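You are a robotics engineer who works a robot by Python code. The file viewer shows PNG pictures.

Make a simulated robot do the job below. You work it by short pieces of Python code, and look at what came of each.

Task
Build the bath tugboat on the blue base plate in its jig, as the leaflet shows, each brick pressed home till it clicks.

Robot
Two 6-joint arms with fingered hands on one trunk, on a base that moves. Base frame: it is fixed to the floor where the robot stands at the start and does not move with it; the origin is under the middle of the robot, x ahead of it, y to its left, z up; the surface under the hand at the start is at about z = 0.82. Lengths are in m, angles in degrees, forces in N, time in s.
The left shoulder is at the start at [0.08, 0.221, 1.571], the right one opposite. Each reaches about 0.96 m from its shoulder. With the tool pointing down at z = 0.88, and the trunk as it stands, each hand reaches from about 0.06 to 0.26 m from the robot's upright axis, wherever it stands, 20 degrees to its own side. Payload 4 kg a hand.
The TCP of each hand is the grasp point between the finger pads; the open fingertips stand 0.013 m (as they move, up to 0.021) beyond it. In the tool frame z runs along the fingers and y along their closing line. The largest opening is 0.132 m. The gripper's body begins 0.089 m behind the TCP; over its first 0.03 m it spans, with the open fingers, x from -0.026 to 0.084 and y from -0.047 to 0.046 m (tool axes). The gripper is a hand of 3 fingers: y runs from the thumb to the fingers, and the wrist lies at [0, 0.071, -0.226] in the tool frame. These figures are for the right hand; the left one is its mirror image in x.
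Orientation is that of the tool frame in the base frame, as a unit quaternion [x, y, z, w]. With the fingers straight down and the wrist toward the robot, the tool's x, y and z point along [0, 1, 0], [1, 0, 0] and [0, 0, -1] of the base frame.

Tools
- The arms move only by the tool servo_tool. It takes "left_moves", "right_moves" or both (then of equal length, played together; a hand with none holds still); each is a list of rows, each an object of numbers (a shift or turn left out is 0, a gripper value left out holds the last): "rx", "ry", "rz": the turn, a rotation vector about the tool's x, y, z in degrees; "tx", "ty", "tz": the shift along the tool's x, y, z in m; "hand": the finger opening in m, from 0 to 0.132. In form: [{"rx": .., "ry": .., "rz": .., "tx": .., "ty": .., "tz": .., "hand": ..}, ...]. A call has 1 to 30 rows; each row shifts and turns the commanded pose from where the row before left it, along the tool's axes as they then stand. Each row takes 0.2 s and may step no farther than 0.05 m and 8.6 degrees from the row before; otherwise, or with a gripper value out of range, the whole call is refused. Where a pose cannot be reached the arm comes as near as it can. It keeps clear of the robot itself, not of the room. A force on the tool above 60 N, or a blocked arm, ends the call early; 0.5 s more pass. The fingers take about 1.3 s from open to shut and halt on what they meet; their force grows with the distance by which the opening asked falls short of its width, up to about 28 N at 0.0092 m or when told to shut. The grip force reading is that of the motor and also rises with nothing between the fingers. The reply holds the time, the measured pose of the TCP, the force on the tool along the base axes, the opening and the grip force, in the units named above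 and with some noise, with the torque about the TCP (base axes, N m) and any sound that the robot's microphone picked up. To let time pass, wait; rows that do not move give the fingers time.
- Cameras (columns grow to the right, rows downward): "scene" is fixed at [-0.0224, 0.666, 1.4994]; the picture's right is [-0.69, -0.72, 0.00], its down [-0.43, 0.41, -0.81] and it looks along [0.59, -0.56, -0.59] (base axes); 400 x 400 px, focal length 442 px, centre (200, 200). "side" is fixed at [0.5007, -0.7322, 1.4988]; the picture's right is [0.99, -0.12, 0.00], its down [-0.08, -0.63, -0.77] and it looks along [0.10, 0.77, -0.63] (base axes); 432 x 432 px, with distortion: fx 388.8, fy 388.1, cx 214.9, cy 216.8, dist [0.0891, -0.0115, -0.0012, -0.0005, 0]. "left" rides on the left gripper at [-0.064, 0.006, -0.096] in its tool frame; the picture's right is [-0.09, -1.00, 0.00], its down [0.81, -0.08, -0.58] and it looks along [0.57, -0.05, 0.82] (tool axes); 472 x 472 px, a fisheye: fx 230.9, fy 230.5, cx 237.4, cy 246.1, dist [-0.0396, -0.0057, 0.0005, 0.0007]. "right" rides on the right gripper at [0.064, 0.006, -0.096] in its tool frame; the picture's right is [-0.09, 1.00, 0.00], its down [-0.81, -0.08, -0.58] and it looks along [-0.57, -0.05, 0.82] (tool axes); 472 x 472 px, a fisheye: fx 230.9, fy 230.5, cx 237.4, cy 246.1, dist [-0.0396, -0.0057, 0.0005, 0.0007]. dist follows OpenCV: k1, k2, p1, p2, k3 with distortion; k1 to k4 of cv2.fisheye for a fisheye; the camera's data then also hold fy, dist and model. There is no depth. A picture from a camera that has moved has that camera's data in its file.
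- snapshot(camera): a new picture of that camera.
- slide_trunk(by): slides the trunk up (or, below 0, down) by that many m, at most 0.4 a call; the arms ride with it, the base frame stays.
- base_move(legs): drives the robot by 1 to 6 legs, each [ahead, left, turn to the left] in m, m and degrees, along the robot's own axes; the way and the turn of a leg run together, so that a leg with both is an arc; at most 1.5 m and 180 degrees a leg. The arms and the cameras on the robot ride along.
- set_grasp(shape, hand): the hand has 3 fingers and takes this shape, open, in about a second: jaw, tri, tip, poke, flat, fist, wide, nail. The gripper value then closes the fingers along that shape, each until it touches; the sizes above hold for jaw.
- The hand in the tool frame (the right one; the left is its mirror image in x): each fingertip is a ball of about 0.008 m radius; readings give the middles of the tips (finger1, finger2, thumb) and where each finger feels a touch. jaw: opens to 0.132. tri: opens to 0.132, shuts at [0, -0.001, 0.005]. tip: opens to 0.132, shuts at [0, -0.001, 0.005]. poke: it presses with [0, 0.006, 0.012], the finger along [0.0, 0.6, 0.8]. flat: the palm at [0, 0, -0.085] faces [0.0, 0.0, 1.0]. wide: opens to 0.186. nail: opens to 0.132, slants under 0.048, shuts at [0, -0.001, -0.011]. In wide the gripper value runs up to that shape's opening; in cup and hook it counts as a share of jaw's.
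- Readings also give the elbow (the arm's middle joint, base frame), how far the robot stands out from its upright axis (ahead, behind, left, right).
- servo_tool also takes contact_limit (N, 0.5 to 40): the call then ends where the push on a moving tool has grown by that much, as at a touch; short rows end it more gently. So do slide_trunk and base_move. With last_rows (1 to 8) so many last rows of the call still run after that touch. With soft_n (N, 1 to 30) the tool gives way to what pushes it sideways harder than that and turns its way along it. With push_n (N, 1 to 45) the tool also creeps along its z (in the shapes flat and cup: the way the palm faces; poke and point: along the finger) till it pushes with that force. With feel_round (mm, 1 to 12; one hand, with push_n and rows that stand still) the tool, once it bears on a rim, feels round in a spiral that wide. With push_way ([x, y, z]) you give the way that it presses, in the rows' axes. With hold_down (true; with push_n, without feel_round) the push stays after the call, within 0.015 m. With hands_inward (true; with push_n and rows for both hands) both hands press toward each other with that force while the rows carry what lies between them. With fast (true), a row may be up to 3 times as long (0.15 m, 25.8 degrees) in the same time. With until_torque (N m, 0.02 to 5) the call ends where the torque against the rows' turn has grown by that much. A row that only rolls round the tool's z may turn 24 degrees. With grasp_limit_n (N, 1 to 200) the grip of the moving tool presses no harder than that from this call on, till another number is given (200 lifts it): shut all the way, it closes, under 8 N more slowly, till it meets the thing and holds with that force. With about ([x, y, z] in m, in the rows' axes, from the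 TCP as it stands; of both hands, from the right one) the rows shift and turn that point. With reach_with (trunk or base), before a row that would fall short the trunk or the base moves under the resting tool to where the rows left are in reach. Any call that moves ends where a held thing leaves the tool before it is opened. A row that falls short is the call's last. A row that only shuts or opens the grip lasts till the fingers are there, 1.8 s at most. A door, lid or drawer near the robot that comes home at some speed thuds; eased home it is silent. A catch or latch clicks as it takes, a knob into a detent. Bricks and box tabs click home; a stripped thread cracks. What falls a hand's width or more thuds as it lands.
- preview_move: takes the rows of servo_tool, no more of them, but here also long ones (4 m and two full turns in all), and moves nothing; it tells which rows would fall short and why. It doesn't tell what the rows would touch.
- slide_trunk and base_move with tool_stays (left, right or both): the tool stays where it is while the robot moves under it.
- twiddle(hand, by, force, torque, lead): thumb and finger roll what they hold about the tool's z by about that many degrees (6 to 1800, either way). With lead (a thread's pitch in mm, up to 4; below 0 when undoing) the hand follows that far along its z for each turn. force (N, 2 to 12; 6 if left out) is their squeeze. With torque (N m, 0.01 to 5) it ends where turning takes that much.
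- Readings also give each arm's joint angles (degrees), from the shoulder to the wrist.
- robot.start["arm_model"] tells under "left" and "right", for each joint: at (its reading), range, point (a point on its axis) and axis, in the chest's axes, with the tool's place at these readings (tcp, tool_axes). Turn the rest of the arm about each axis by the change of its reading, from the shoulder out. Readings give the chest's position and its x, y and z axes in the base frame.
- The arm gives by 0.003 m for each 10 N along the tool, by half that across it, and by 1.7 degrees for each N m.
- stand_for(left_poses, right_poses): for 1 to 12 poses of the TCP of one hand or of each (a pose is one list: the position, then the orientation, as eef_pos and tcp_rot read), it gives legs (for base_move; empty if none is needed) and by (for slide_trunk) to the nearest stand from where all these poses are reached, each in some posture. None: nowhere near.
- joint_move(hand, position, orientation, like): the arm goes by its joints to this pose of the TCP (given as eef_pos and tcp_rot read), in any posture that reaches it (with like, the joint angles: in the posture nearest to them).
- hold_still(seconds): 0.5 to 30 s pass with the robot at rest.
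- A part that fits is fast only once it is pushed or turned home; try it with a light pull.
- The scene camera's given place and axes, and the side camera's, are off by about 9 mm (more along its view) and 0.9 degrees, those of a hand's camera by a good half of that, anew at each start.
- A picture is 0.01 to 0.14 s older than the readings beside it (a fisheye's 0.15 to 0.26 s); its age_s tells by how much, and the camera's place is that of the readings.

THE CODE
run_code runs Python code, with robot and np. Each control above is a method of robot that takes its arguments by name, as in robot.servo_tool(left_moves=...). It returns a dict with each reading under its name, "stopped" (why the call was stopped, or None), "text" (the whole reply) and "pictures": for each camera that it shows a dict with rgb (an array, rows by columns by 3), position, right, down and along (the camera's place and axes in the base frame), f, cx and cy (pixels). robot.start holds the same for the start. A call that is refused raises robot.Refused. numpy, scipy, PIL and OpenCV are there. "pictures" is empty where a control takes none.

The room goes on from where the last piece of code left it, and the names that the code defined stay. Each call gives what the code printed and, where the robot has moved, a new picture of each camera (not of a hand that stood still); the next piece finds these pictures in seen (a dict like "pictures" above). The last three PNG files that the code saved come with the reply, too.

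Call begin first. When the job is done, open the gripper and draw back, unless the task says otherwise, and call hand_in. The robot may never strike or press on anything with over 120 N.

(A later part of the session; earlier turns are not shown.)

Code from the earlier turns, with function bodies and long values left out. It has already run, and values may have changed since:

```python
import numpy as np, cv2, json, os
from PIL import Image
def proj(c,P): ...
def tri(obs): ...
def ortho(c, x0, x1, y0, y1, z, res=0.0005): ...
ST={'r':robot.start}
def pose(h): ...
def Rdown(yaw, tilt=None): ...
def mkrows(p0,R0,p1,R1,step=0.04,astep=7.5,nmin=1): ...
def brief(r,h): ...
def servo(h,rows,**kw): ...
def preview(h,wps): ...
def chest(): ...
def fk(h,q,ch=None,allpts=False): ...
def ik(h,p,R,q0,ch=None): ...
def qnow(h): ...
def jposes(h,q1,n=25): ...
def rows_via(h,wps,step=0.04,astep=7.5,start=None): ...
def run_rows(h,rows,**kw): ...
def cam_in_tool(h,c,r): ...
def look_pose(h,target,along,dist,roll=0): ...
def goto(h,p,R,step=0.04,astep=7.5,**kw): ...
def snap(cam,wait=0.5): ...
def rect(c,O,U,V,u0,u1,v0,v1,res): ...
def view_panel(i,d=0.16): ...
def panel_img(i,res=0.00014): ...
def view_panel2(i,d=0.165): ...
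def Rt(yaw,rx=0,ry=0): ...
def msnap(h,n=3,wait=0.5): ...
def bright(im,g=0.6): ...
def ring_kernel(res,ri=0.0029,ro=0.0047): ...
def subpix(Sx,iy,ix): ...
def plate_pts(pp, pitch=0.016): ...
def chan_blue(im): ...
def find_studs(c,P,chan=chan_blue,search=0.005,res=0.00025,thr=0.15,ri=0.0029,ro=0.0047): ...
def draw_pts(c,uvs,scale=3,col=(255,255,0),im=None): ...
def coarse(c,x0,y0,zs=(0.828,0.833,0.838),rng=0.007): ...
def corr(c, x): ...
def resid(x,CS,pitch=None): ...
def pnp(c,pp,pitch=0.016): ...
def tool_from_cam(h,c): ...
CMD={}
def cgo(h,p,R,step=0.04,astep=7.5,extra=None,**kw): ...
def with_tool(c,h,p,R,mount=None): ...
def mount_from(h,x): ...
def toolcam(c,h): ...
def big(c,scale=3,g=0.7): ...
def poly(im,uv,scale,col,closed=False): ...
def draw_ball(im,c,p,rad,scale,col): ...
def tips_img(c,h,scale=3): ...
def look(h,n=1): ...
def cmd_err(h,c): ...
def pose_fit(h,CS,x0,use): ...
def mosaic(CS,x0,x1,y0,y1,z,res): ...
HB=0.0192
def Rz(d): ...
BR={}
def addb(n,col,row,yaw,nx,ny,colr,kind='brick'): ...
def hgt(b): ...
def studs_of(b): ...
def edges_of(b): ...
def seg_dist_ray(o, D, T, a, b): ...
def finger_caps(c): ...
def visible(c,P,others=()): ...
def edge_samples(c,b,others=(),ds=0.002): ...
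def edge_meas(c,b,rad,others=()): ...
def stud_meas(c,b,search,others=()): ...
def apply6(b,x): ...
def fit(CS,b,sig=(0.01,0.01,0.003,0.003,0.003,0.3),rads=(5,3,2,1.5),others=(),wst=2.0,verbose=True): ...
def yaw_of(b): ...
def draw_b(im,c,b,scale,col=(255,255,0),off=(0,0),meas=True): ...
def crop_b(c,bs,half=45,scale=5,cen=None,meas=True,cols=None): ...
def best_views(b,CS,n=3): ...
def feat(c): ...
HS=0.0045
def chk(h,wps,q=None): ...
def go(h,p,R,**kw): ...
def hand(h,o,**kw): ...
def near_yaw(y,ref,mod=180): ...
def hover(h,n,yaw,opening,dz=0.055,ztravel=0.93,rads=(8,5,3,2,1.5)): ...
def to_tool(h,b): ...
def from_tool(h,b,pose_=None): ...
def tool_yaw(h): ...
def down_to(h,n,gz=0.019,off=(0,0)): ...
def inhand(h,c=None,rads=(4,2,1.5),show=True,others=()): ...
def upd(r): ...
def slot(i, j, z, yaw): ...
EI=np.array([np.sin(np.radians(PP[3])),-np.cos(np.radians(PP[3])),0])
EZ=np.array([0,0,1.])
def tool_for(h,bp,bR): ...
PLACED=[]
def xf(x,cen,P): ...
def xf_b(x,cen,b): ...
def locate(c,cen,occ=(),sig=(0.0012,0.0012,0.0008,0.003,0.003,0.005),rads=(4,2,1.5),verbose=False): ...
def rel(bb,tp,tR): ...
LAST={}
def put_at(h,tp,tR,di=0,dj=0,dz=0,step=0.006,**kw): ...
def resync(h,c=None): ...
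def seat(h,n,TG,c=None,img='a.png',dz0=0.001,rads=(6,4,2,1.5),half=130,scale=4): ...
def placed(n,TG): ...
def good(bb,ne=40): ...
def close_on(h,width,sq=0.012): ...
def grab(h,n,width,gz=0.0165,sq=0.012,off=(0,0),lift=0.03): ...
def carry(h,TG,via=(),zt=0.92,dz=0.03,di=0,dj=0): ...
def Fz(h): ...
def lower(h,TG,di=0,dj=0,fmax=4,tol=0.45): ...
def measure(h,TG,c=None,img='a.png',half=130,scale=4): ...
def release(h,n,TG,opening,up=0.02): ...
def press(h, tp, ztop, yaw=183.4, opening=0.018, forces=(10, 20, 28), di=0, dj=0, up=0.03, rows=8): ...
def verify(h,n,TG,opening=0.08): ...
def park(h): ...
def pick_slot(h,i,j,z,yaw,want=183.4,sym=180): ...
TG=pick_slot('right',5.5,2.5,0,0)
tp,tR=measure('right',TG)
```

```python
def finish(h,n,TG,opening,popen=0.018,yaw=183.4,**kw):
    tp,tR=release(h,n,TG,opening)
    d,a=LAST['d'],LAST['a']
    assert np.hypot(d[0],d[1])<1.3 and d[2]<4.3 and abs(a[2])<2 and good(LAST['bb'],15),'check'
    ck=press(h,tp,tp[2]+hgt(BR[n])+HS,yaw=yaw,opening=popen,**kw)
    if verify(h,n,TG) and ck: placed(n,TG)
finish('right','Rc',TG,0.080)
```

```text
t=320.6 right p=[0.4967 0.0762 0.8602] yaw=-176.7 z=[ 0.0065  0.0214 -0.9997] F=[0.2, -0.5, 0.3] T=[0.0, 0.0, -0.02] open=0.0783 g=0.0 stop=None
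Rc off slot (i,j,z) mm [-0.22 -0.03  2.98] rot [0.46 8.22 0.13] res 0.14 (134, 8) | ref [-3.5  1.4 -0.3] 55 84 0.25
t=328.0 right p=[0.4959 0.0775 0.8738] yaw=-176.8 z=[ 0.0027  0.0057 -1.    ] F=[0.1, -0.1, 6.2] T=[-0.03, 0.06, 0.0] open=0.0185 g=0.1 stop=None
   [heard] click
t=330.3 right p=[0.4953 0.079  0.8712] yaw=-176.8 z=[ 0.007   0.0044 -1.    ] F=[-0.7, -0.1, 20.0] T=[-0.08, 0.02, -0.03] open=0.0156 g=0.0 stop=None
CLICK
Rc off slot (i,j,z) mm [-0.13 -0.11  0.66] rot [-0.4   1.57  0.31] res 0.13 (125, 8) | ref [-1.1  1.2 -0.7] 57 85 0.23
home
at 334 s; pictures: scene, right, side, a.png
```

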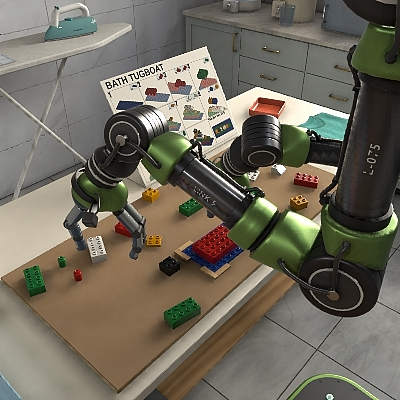

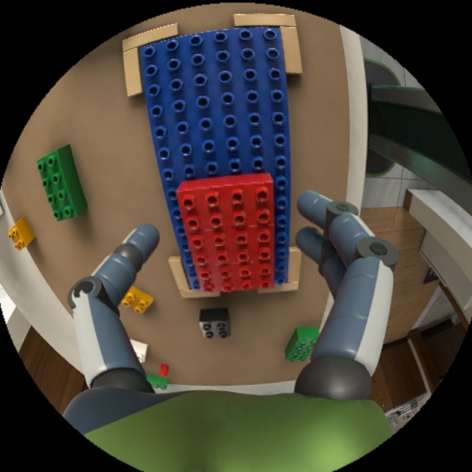

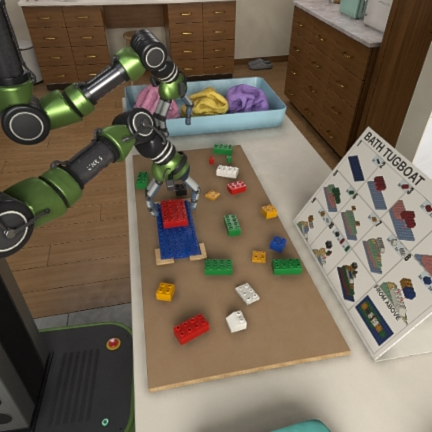

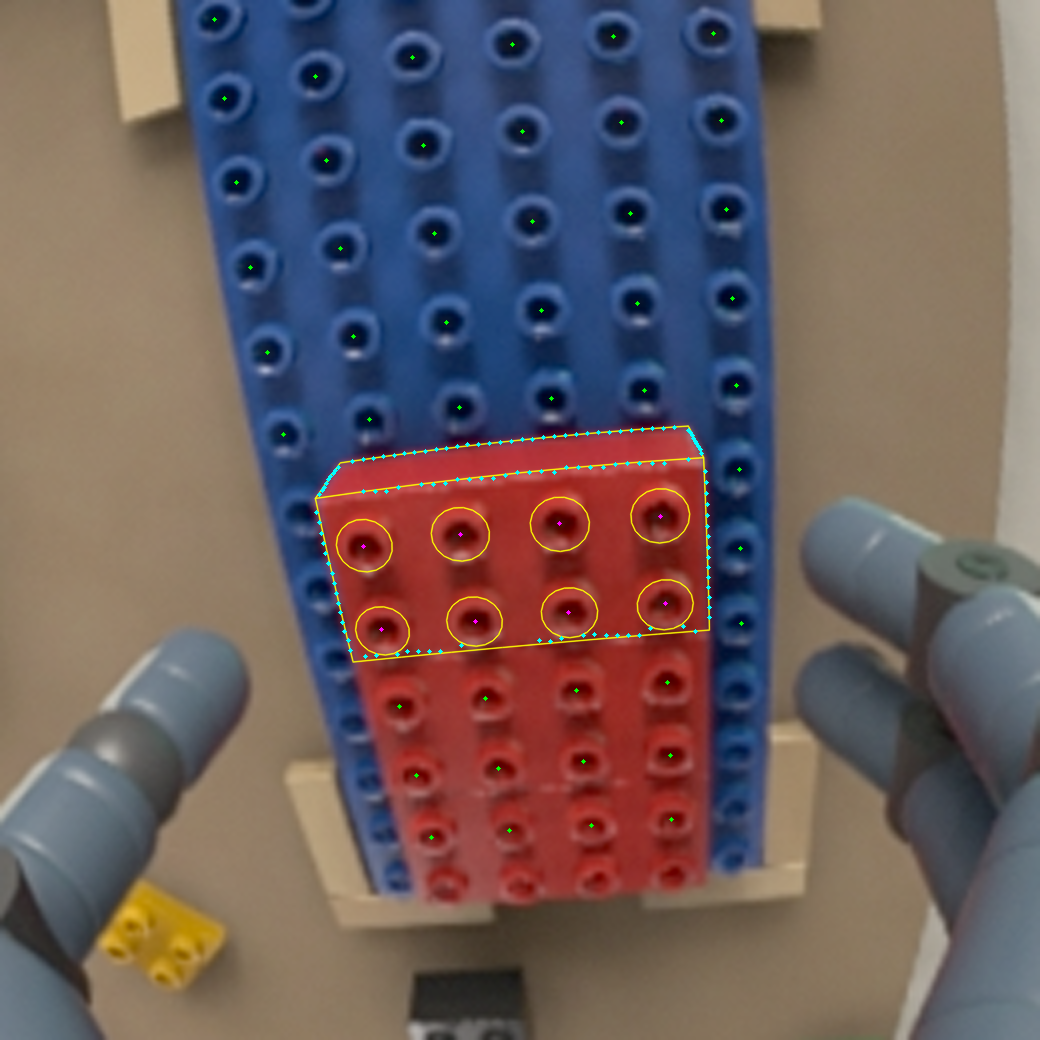

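```python
tp=LAST['tp'].copy()
press('right',tp,tp[2]+HB+HS,forces=(15,30),di=-0.001)
verify('right','Rc',TG)
```

```text
t=339.1 right p=[0.4968 0.0772 0.8712] yaw=-176.9 z=[-0.0002  0.0057 -1.    ] F=[-0.5, -0.6, 16.1] T=[0.0, 0.12, 0.02] open=0.0178 g=0.2 stop=None
t=341.3 right p=[0.4984 0.0779 0.8726] yaw=-176.7 z=[ 0.0055  0.0058 -1.    ] F=[-1.7, -5.7, 30.7] T=[-0.08, 0.26, 0.0] open=0.0165 g=0.1 stop=None
no click
Rc off slot (i,j,z) mm [-0.12 -0.19  0.81] rot [-0.57  1.46  0.28] res 0.14 (127, 8) | ref [-1.3  0.8 -0.2] 67 104 0.32
home
at 345 s; pictures: scene, right, side, a.png
```

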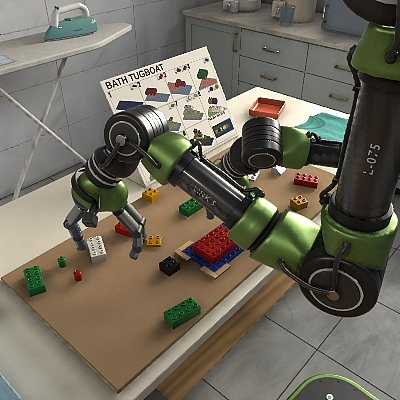

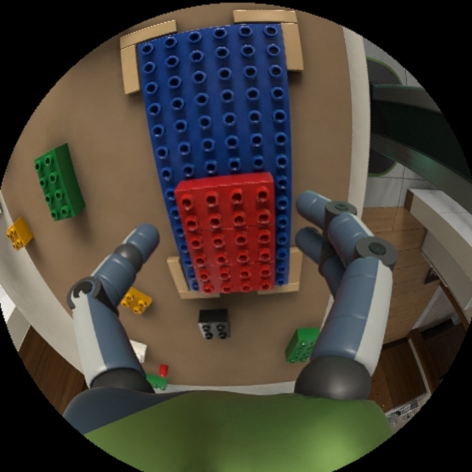

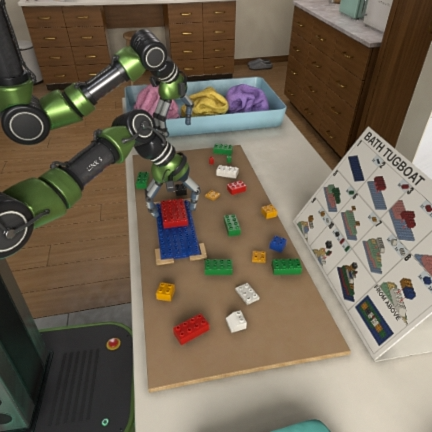

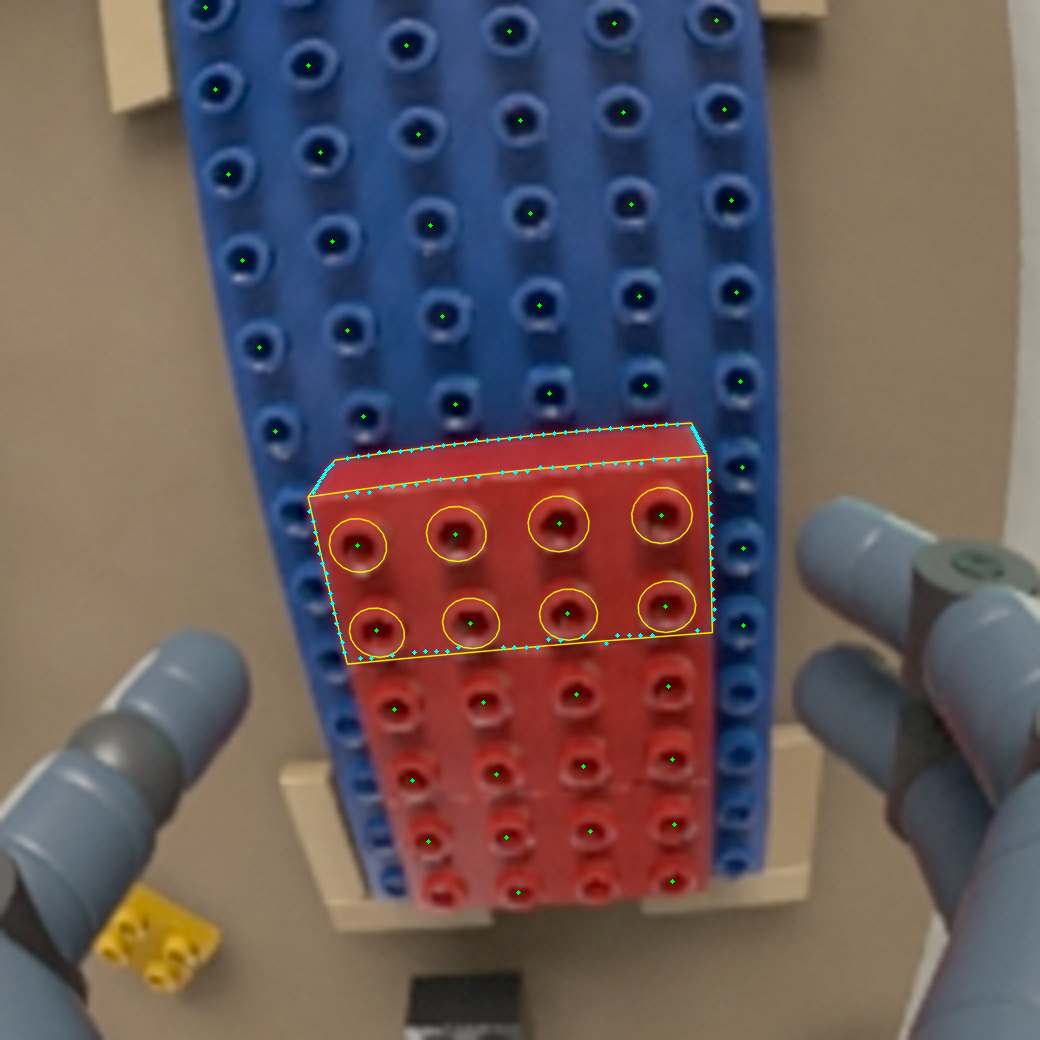

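```python
park('right')
go('right',[0.36,-0.58,1.0],Rt(100))
go('left',[0.50,0.20,0.93],Rt(200));go('left',[0.497,0.06,0.895],Rt(183.4))
TGc=(PLACED[2]['p'],PLACED[2]['R'])
seat('left','Rc',TGc,dz0=0)
c=LAST['c'];Image.fromarray(crop_b(c,[],100,6,cen=proj(c,TGc[0]+[0,0.02,0.01])[0])).save('b.png')
for b in PLACED[:2]: seat('left',b['n'],(b['p'],b['R']),c=c,img=None,dz0=0)
```

```text
Rc off slot (i,j,z) mm [-0.04 -0.01  0.41] rot [-0.07 -0.3   0.02] res 0.15 (61, 8) | ref [-0.4  0.2 -1.3] 64 104 0.14
Ra off slot (i,j,z) mm [-0.34  0.07  0.27] rot [0.24 1.1  0.03] res 0.11 (61, 8) | ref [-0.8  0.1 -0.7] 45 120 0.16
Rb off slot (i,j,z) mm [-1.95 -0.05  0.52] rot [-0.12  4.45  0.27] res 0.22 (56, 8) | ref [-0.6  0.1 -0.9] 57 122 0.14
at 356 s; pictures: scene, right, left, side, a.png, b.png
```

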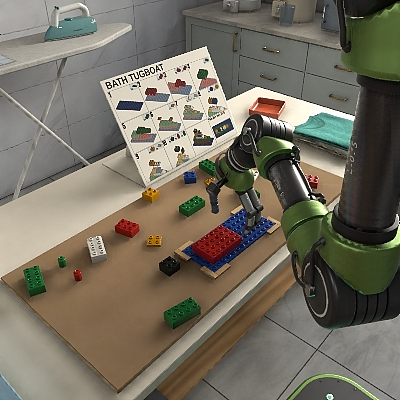

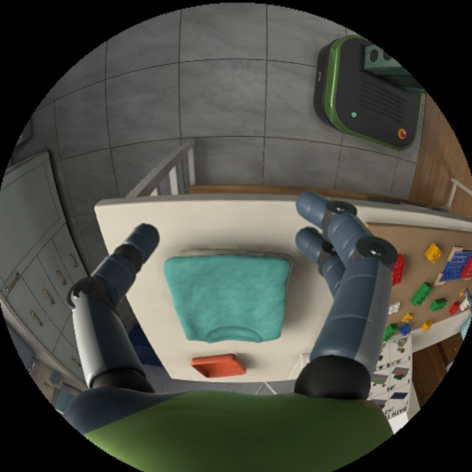

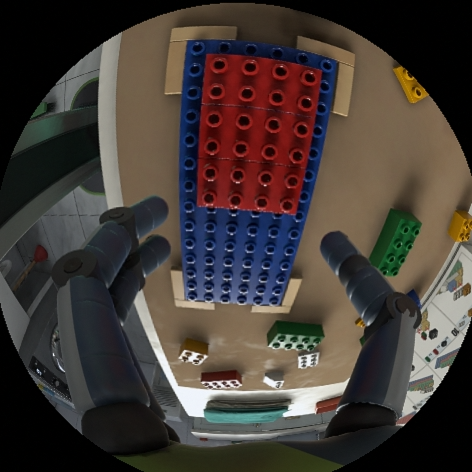

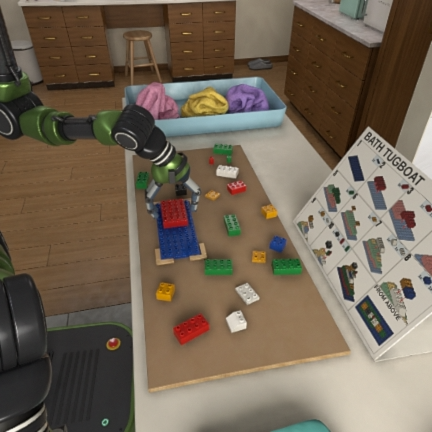

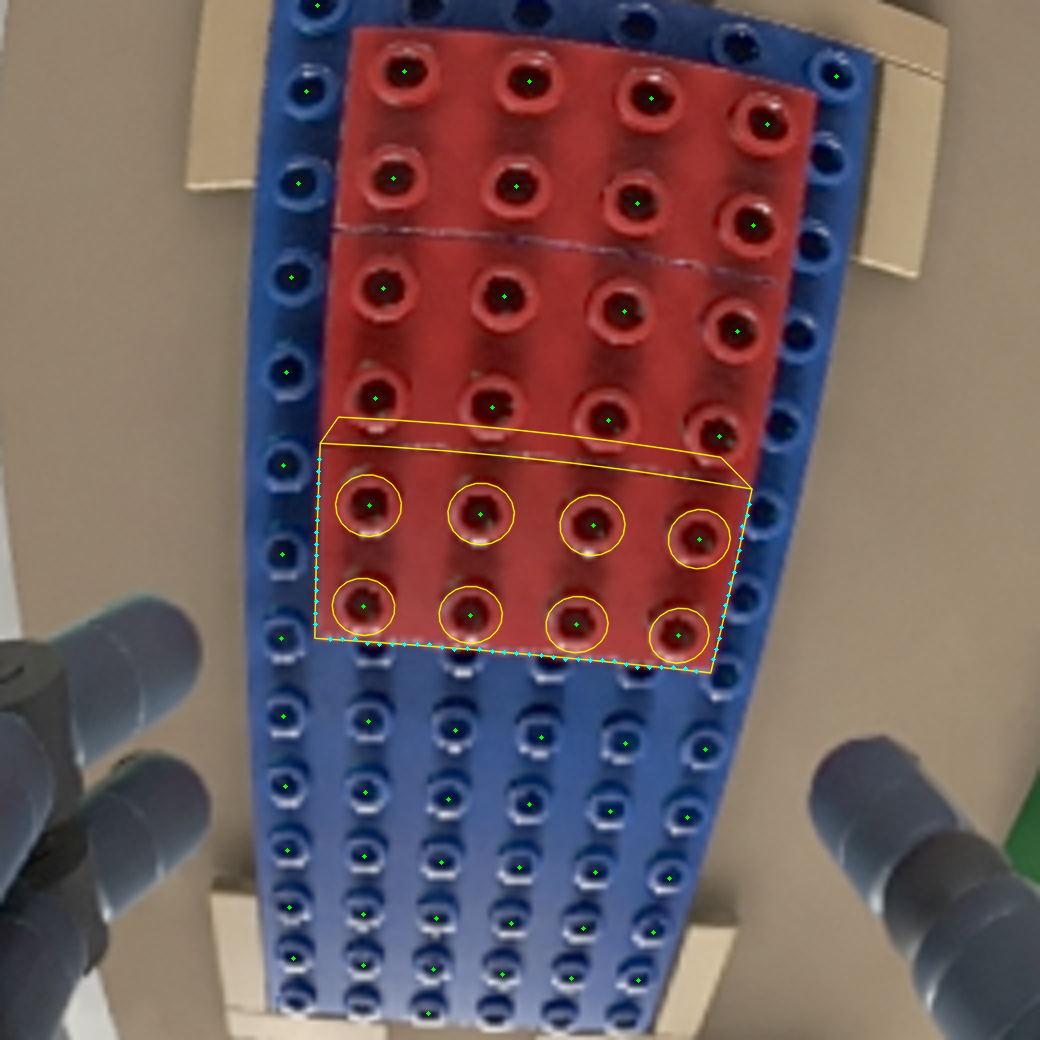

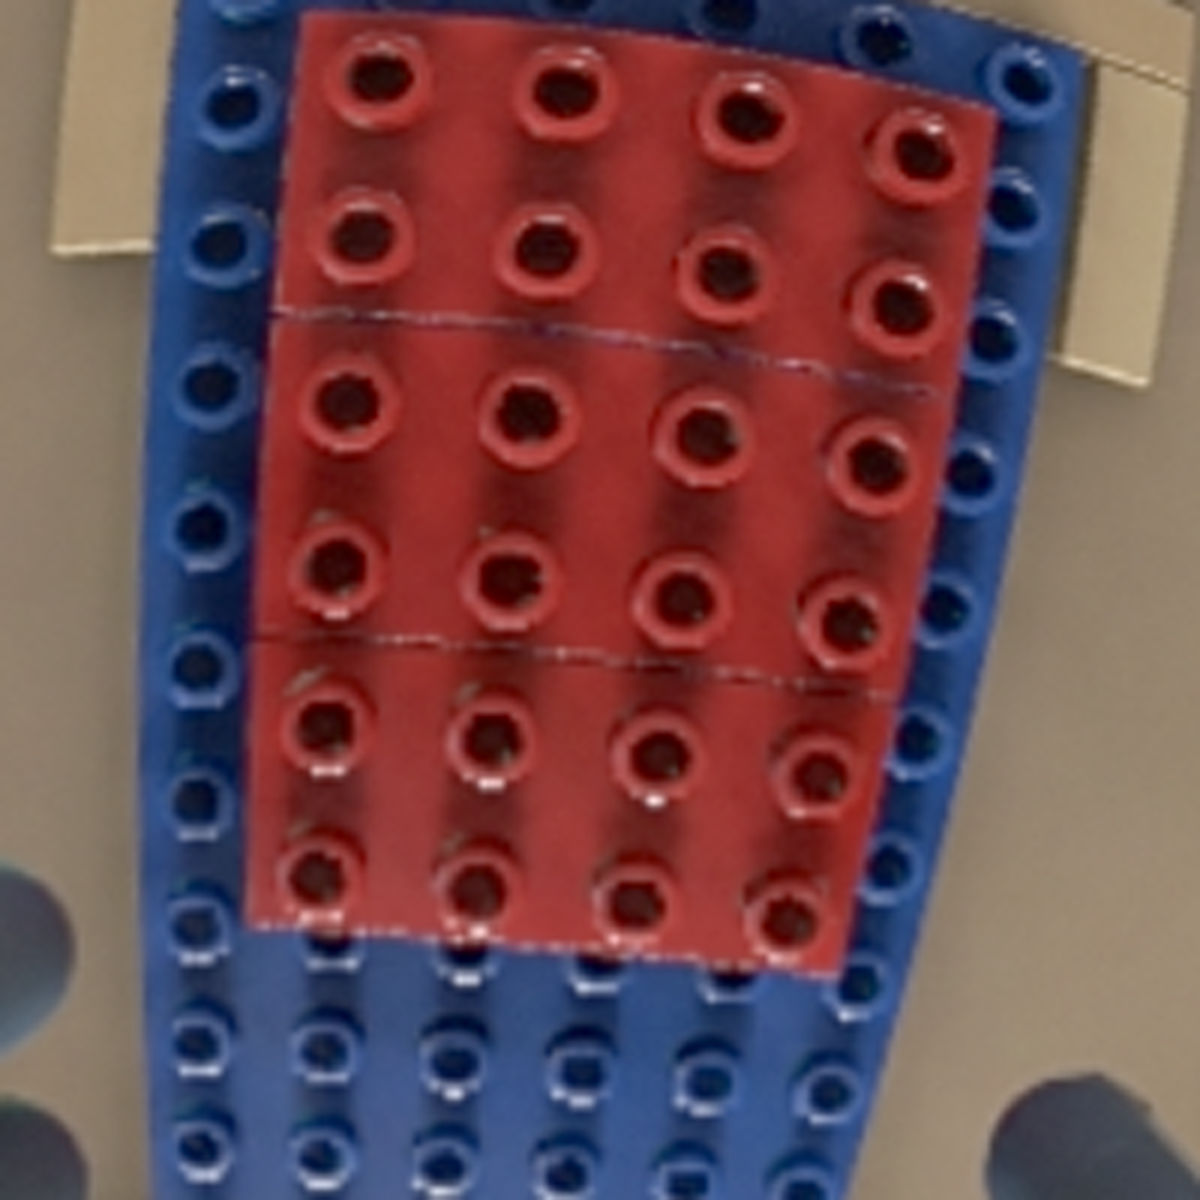

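```python
p,R=CMD['left'];go('left',[p[0],p[1],0.93],R)
c=hover('left','Rd',205.5,0.082)
assert good(BR['Rd'])
grab('left','Rd',0.064,sq=0.013)
```

```text
cmd err (array([-1.2,  0.9,  3.5]), array([-0.18, -0.19, -0.36]))
Rd [ 0.5153 -0.262   0.8289] yaw 26.3 up [ 0. -0.] res 0.13 (127, 8)
t=363.2 left p=[ 0.5131 -0.2625  0.8481] yaw=-153.9 z=[-0.0021 -0.0034 -1.    ] F=[0.4, -0.3, -0.1] T=[0.01, 0.01, 0.01] open=0.0834 g=0.1 stop=None
Rd [ 0.5157 -0.2625  0.8289] yaw 26.2 up [-0. -0.] res 0.17 (116, 8)
in tool mm [ 0.5846 -0.1603 16.4672]
t=368.4 left p=[ 0.5126 -0.2627  0.8491] yaw=-153.9 z=[-0.0059 -0.0057 -1.    ] F=[-3.4, -0.2, 7.7] T=[-0.13, 0.33, -0.09] open=0.0544 g=9.6 stop=None
[[-0.0125, 0.036, 0.0053], [0.0121, 0.036, 0.0056], [0.0003, -0.035, 0.0038]] [[-0.0105, 0.0329, 0.0045], [0.0123, 0.0332, 0.0047], [-0.0007, -0.0307, 0.0039]]
in hand Rd mm [ 0.7  0.8 18.1] up [-0.2  1. ] yaw -90.0 res 0.19 (89, 8) open 0.0532 g 5.9
[[-0.011, 0.0347, 0.0056], [0.012, 0.0348, 0.0046], [0.0003, -0.035, 0.0038]] [[-0.0115, 0.0317, 0.0045], [0.0115, 0.0325, 0.0047], [0.0008, -0.0321, 0.0043]]
at 370 s; pictures: scene, left, side, a.png
```

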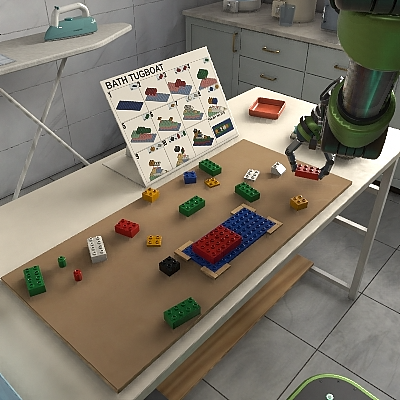

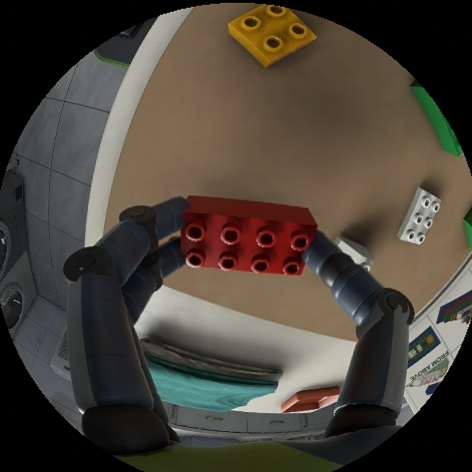

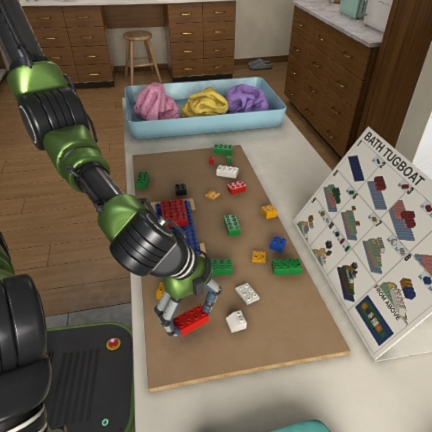

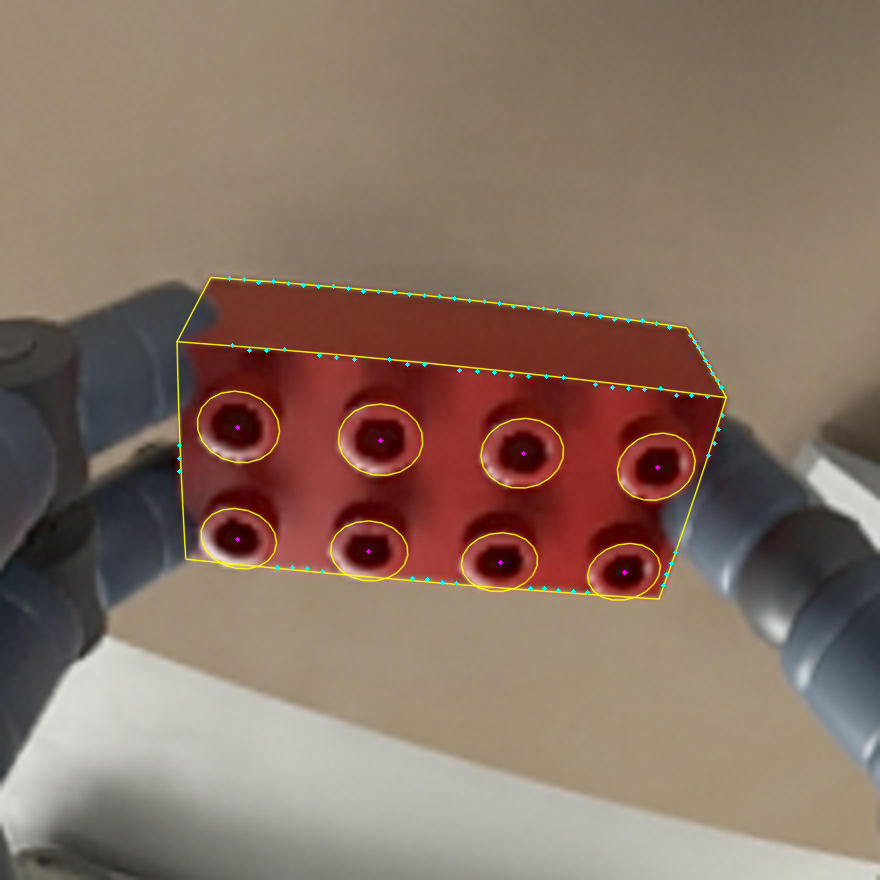

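```python
TG=pick_slot('left',7.5,2.5,0,0)
tp,tR=carry('left',TG,di=0.001)
assert good(LAST['bb'])
r=put_at('left',tp,tR,di=0.0012,dz=0.014);tp,tR=measure('left',TG)
assert Fz('left')<2
assert lower('left',TG,di=0.0002,fmax=3)
finish('left','Rd',TG,0.080)
```

```text
off slot [ 0.83  0.77 30.47] rot [-0.2 -0.9 -0.4] F [0.1 0.3 0.2] | hand [ 0.8  0.7 18.1] g 6.2 0.16 (91, 8) | ref [-0.7 -0.3 -0.5] 37 152 0.12
off slot [ 1.7  -0.76 14.26] rot [-0.7  0.5 -0.2] F [ 0.2  0.4 -0.4] | hand [ 0.3  1.  17.7] g 6.6 0.21 (57, 8) | ref [-0.2  0.7 -0.4] 34 148 0.16
off slot [-0.15  0.48  6.15] rot [ 0.5 -0.2  0. ] F [ 0.3 -0.4  0.1] | hand [ 0.4  0.9 17.6] g 6.1 0.20 (56, 8) | ref [-0.5  0.3 -0.2] 29 108 0.13
off slot [ 0.48 -0.65  6.37] rot [-0.   0.1  0.1] F [ 0.3 -0.2 -0.1] | hand [ 0.4  0.9 17.7] g 6.8 0.17 (53, 8) | ref [ 0.1  0.6 -0.4] 29 101 0.16
off slot [0.04 0.31 6.36] rot [-0.1  0.2  0. ] F [ 0.1  0.1 -0.2] | hand [ 0.3  0.9 17.6] g 5.9 0.18 (56, 8) | ref [-0.3  0.5 -0.6] 30 111 0.12
off slot [2.34 2.12 3.95] rot [-0.4 -0.4 -0.4] F [ 1.3 -3.6  3.9] | hand [ 0.7 -0.1 18.1] g 8.7 0.19 (55, 8) | ref [-1.5  2.2 -1.8] 25 109 0.12
t=383.0 left p=[0.4988 0.0452 0.8587] yaw=-176.3 z=[-0.0115  0.0053 -0.9999] F=[0.0, -0.2, 0.1] T=[-0.04, 0.03, 0.0] open=0.079 g=0.0 stop=None
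Rd off slot (i,j,z) mm [1.84 0.78 4.37] rot [-0.2   0.23 -0.19] res 0.13 (83, 8) | ref [-0.7  0.1 -0.7] 43 148 0.17
Traceback (most recent call last):
  File "code64", line 8, in <module>
    finish('left','Rd',TG,0.080)
    ~~~~~~^^^^^^^^^^^^^^^^^^^^^^
  File "code60", line 5, in finish
    assert np.hypot(d[0],d[1])<1.3 and d[2]<4.3 and abs(a[2])<2 and good(LAST['bb'],15),'check'
           ^^^^^^^^^^^^^^^^^^^^^^^^^^^^^^^^^^^^^^^^^^^^^^^^^^^^^^^^^^^^^^^^^^^^^^^^^^^^
AssertionError: check
at 385 s; pictures: scene, left, side, a.png
```

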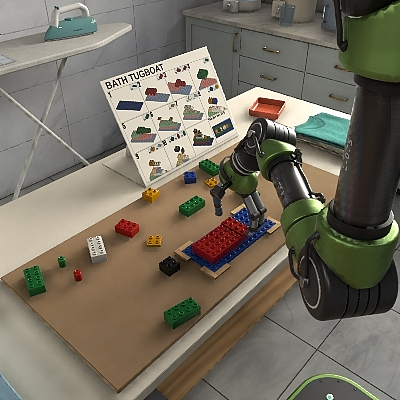

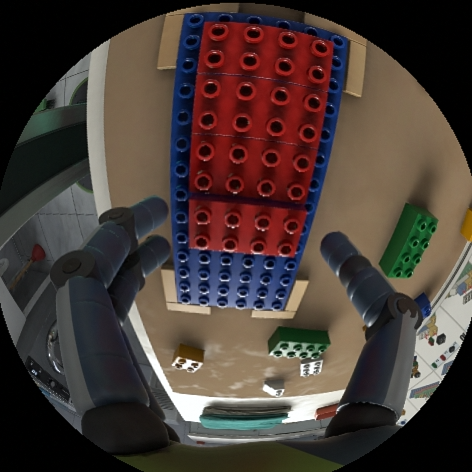

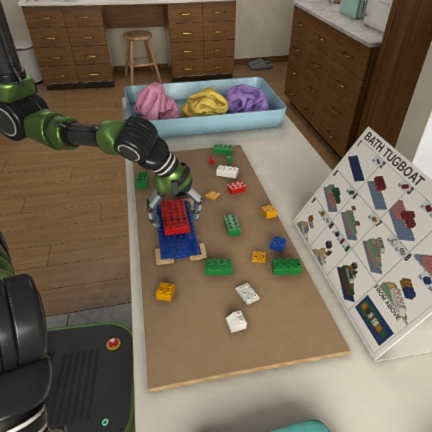

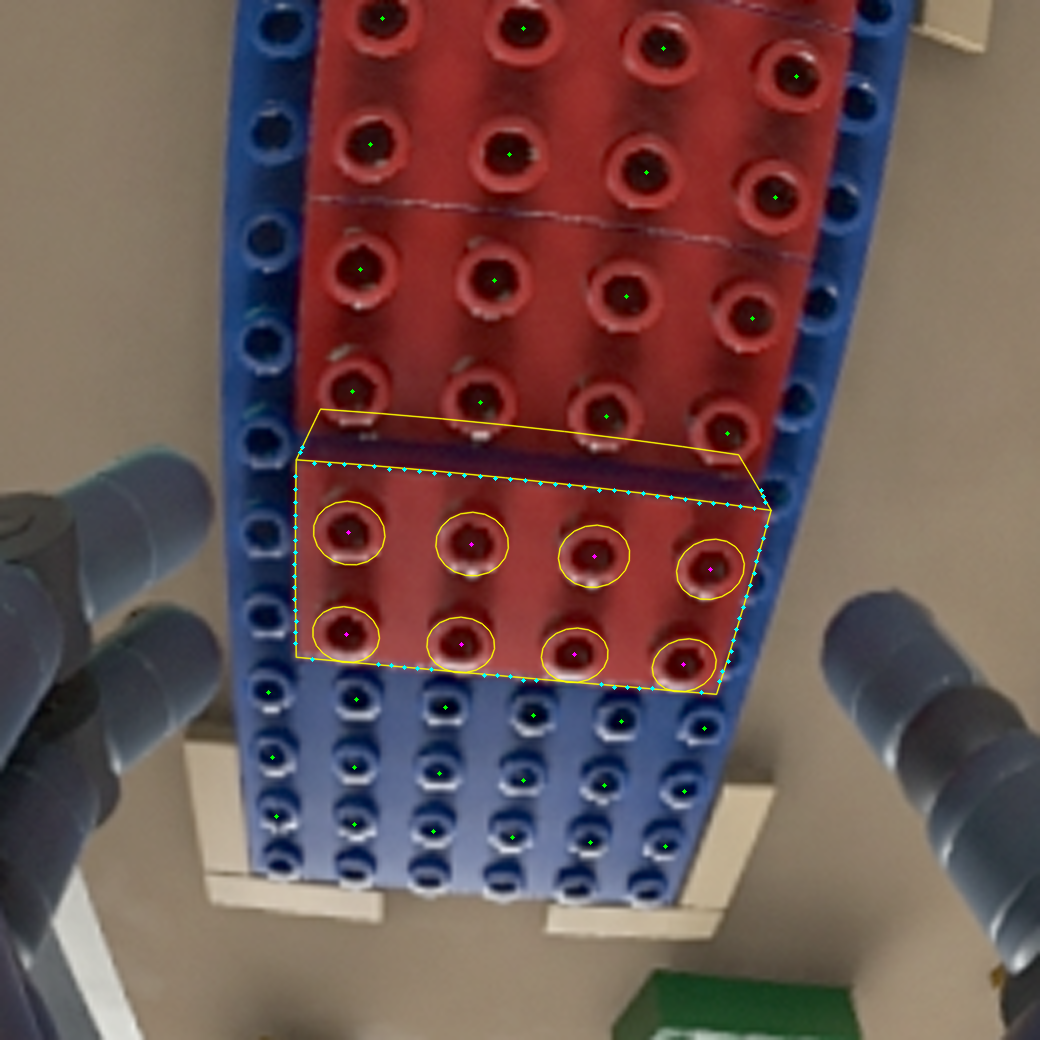

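```python
def slide_on_top(h,n,TG,opening=0.018,yaw=183.4,F=3,extra=0.0006):
    bb=LAST['bb'];tp=LAST['tp'];q=bb['p'].copy();zt=q[2]+hgt(bb)+HS
    p,R=CMD[h];go(h,[q[0],q[1],max(p[2],zt+0.026)],Rt(yaw),step=0.01);hand(h,opening)
    go(h,[q[0],q[1],zt+0.014],Rt(yaw),step=0.006)
    r=servo(h,[{}]*5,push_n=F);brief(r,h)
    d=tp-q;d[2]=0;d*=1+extra/np.linalg.norm(d);t=Rt(yaw).T@d/4
    r=servo(h,[{'tx':float(t[0]),'ty':float(t[1])}]*4+[{}]*3,push_n=F);brief(r,h)
    r=servo(h,[{}]*6,push_n=8);brief(r,h)
    r=servo(h,[{'tz':-0.006},{'tz':-0.01},{'tz':-0.012}]);hand(h,0.08);resync(h)
    return seat(h,n,TG,dz0=0.003)
tp,tR=slide_on_top('left','Rd',TG)
```

```text
t=389.8 left p=[0.5001 0.0418 0.8769] yaw=-176.8 z=[ 0.0015 -0.0042 -1.    ] F=[-1.2, 0.4, 5.3] T=[0.0, 0.01, 0.0] open=0.018 g=0.0 stop=None
t=391.4 left p=[0.4977 0.0462 0.8779] yaw=-176.8 z=[ 0.0002 -0.0057 -1.    ] F=[-0.7, 0.4, 3.7] T=[-0.07, 0.08, -0.03] open=0.0186 g=0.0 stop=None
t=392.8 left p=[0.4967 0.0455 0.8769] yaw=-176.8 z=[ 0.0002 -0.0057 -1.    ] F=[-0.7, 1.5, 9.7] T=[0.01, 0.14, -0.02] open=0.0184 g=0.1 stop=None
Rd off slot (i,j,z) mm [1.71 0.43 4.45] rot [-0.04 -0.14 -0.06] res 0.13 (88, 8) | ref [-1.3  1.1  0.1] 58 148 0.17
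at 396 s; pictures: scene, left, side, a.png
```

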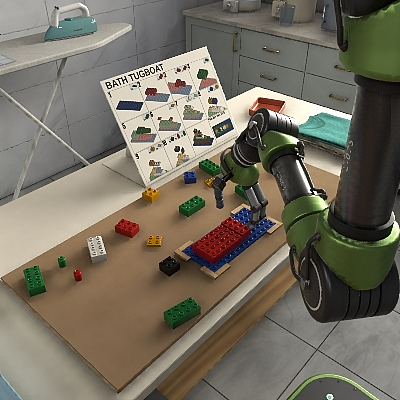

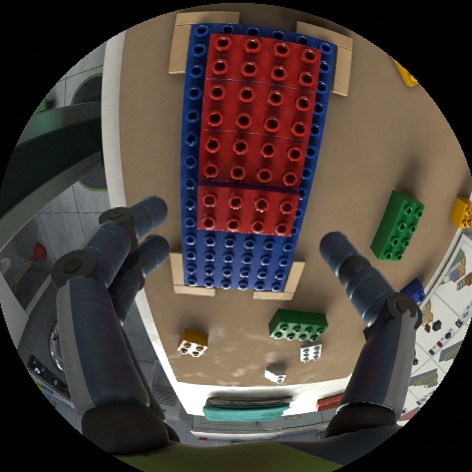

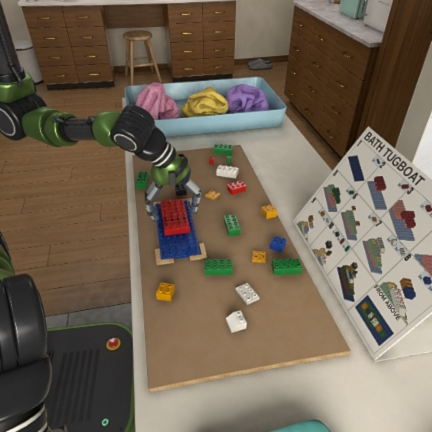

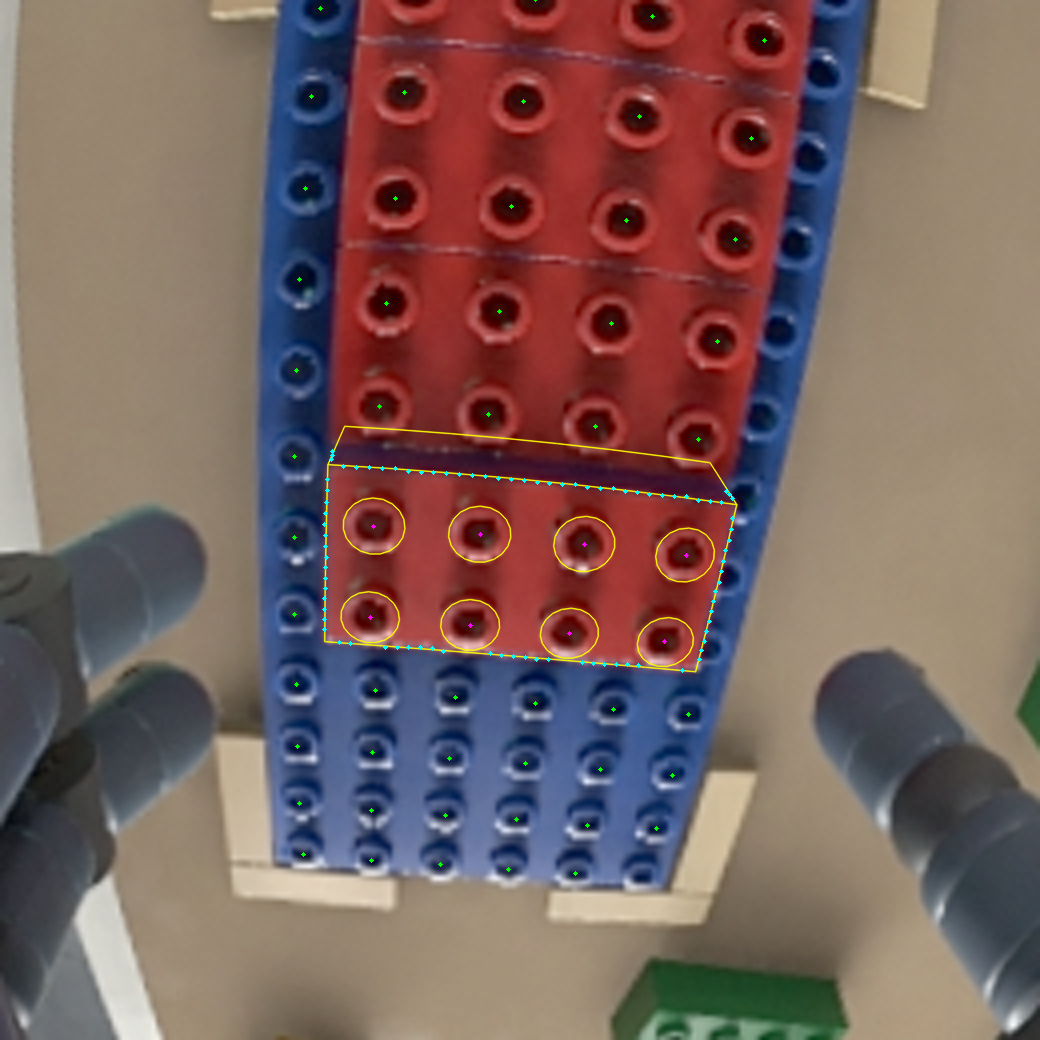

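```python
h='left';tp=LAST['tp'].copy();Rr=Rt(183.4)
hand(h,0.008);ft=np.array(ST['r']['left_fingertips']);print(ft)
tip=np.array([-0.012,0.012,0.005])
ball=tp+0.030*EI+0.015*EZ
p=ball-Rr@tip
go(h,[p[0],p[1],CMD[h][0][2]],Rr);r=go(h,p,Rr,step=0.008);brief(r,h)
t=Rr.T@(-EI*0.001)
r=servo(h,[{'tx':float(t[0]),'ty':float(t[1])}]*10,contact_limit=2.5);brief(r,h);print((np.array(r['left_eef_pos'])-p)@EI)
t=Rr.T@(EI*0.004)
r=servo(h,[{'tx':float(t[0]),'ty':float(t[1])}]*2+[{'tz':-0.012}]*3);brief(r,h)
resync(h);go(h,tp+[0,0,0.056],Rr);hand(h,0.08)
tp,tR=seat(h,'Rd',TG,dz0=0.003)
```

```text
[[-0.0117  0.0109  0.005 ]
 [ 0.0121  0.0099  0.0042]
 [ 0.0007 -0.011   0.0021]]
t=400.8 left p=[0.5117 0.0026 0.8585] yaw=-176.6 z=[-0.0057  0.0027 -1.    ] F=[0.1, 0.2, 0.0] T=[-0.01, 0.02, 0.01] open=0.0076 g=0.0 stop=None
t=403.2 left p=[0.5121 0.0119 0.8577] yaw=-176.7 z=[-0.0057 -0.0002 -1.    ] F=[-1.0, -3.7, 1.1] T=[0.0, 0.0, 0.11] open=0.0079 g=0.0 stop=None
-0.008686536039744858
t=404.7 left p=[0.5123 0.0052 0.8928] yaw=-176.7 z=[-0.0071  0.0012 -1.    ] F=[-0.6, 0.9, -0.2] T=[-0.01, 0.03, 0.01] open=0.0078 g=0.1 stop=None
Rd off slot (i,j,z) mm [-0.27  0.03  3.85] rot [-0.53 -1.25  0.32] res 0.13 (85, 8) | ref [-1.1  1.9 -0.1] 59 143 0.14
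at 408 s; pictures: scene, left, side, a.png
```

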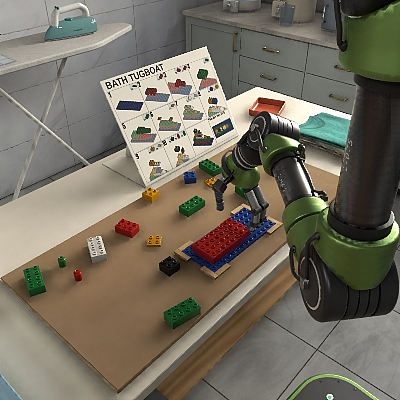

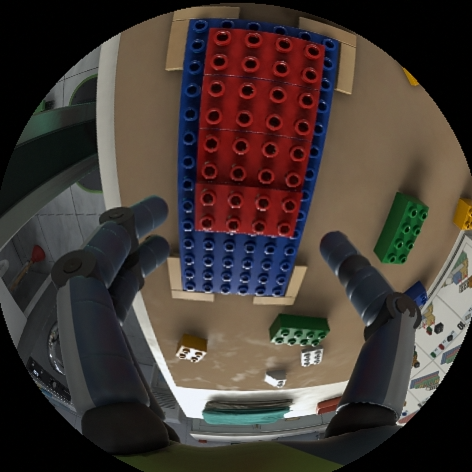

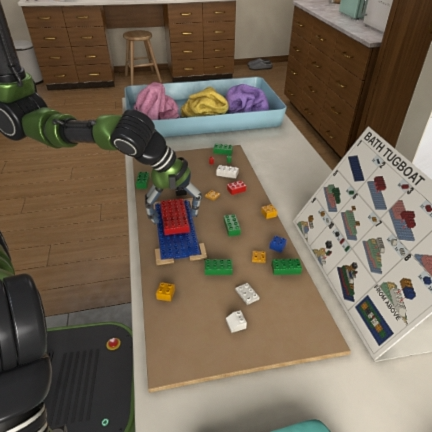

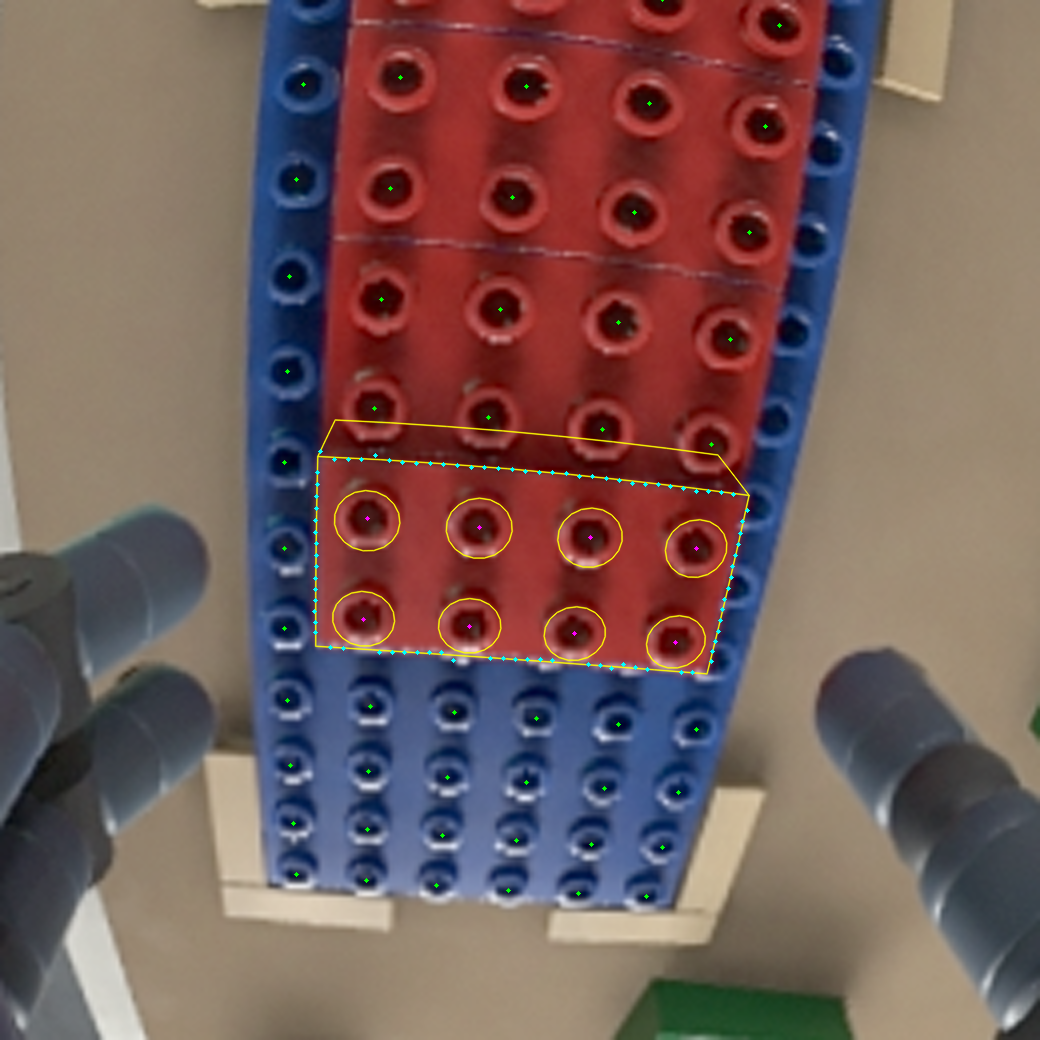

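```python
ck=press('left',tp,tp[2]+HB+HS)
if verify('left','Rd',TG) and ck: placed('Rd',TG)
```

```text
t=413.4 left p=[0.497  0.046  0.8752] yaw=-176.8 z=[ 0.007   0.0016 -1.    ] F=[-2.2, -0.3, 13.1] T=[-0.06, 0.16, 0.0] open=0.0184 g=0.1 stop=None
   [heard] click
t=415.2 left p=[0.4973 0.0452 0.8715] yaw=-176.8 z=[ 0.0071 -0.0012 -1.    ] F=[-3.0, 1.5, 24.6] T=[-0.03, 0.31, -0.05] open=0.0185 g=0.1 stop=None
CLICK
Rd off slot (i,j,z) mm [-0.17  0.02  0.35] rot [-0.22 -0.13  0.03] res 0.08 (51, 8) | ref [-1.5  1.   0.5] 58 142 0.14
home
at 419 s; pictures: scene, side, a.png
```

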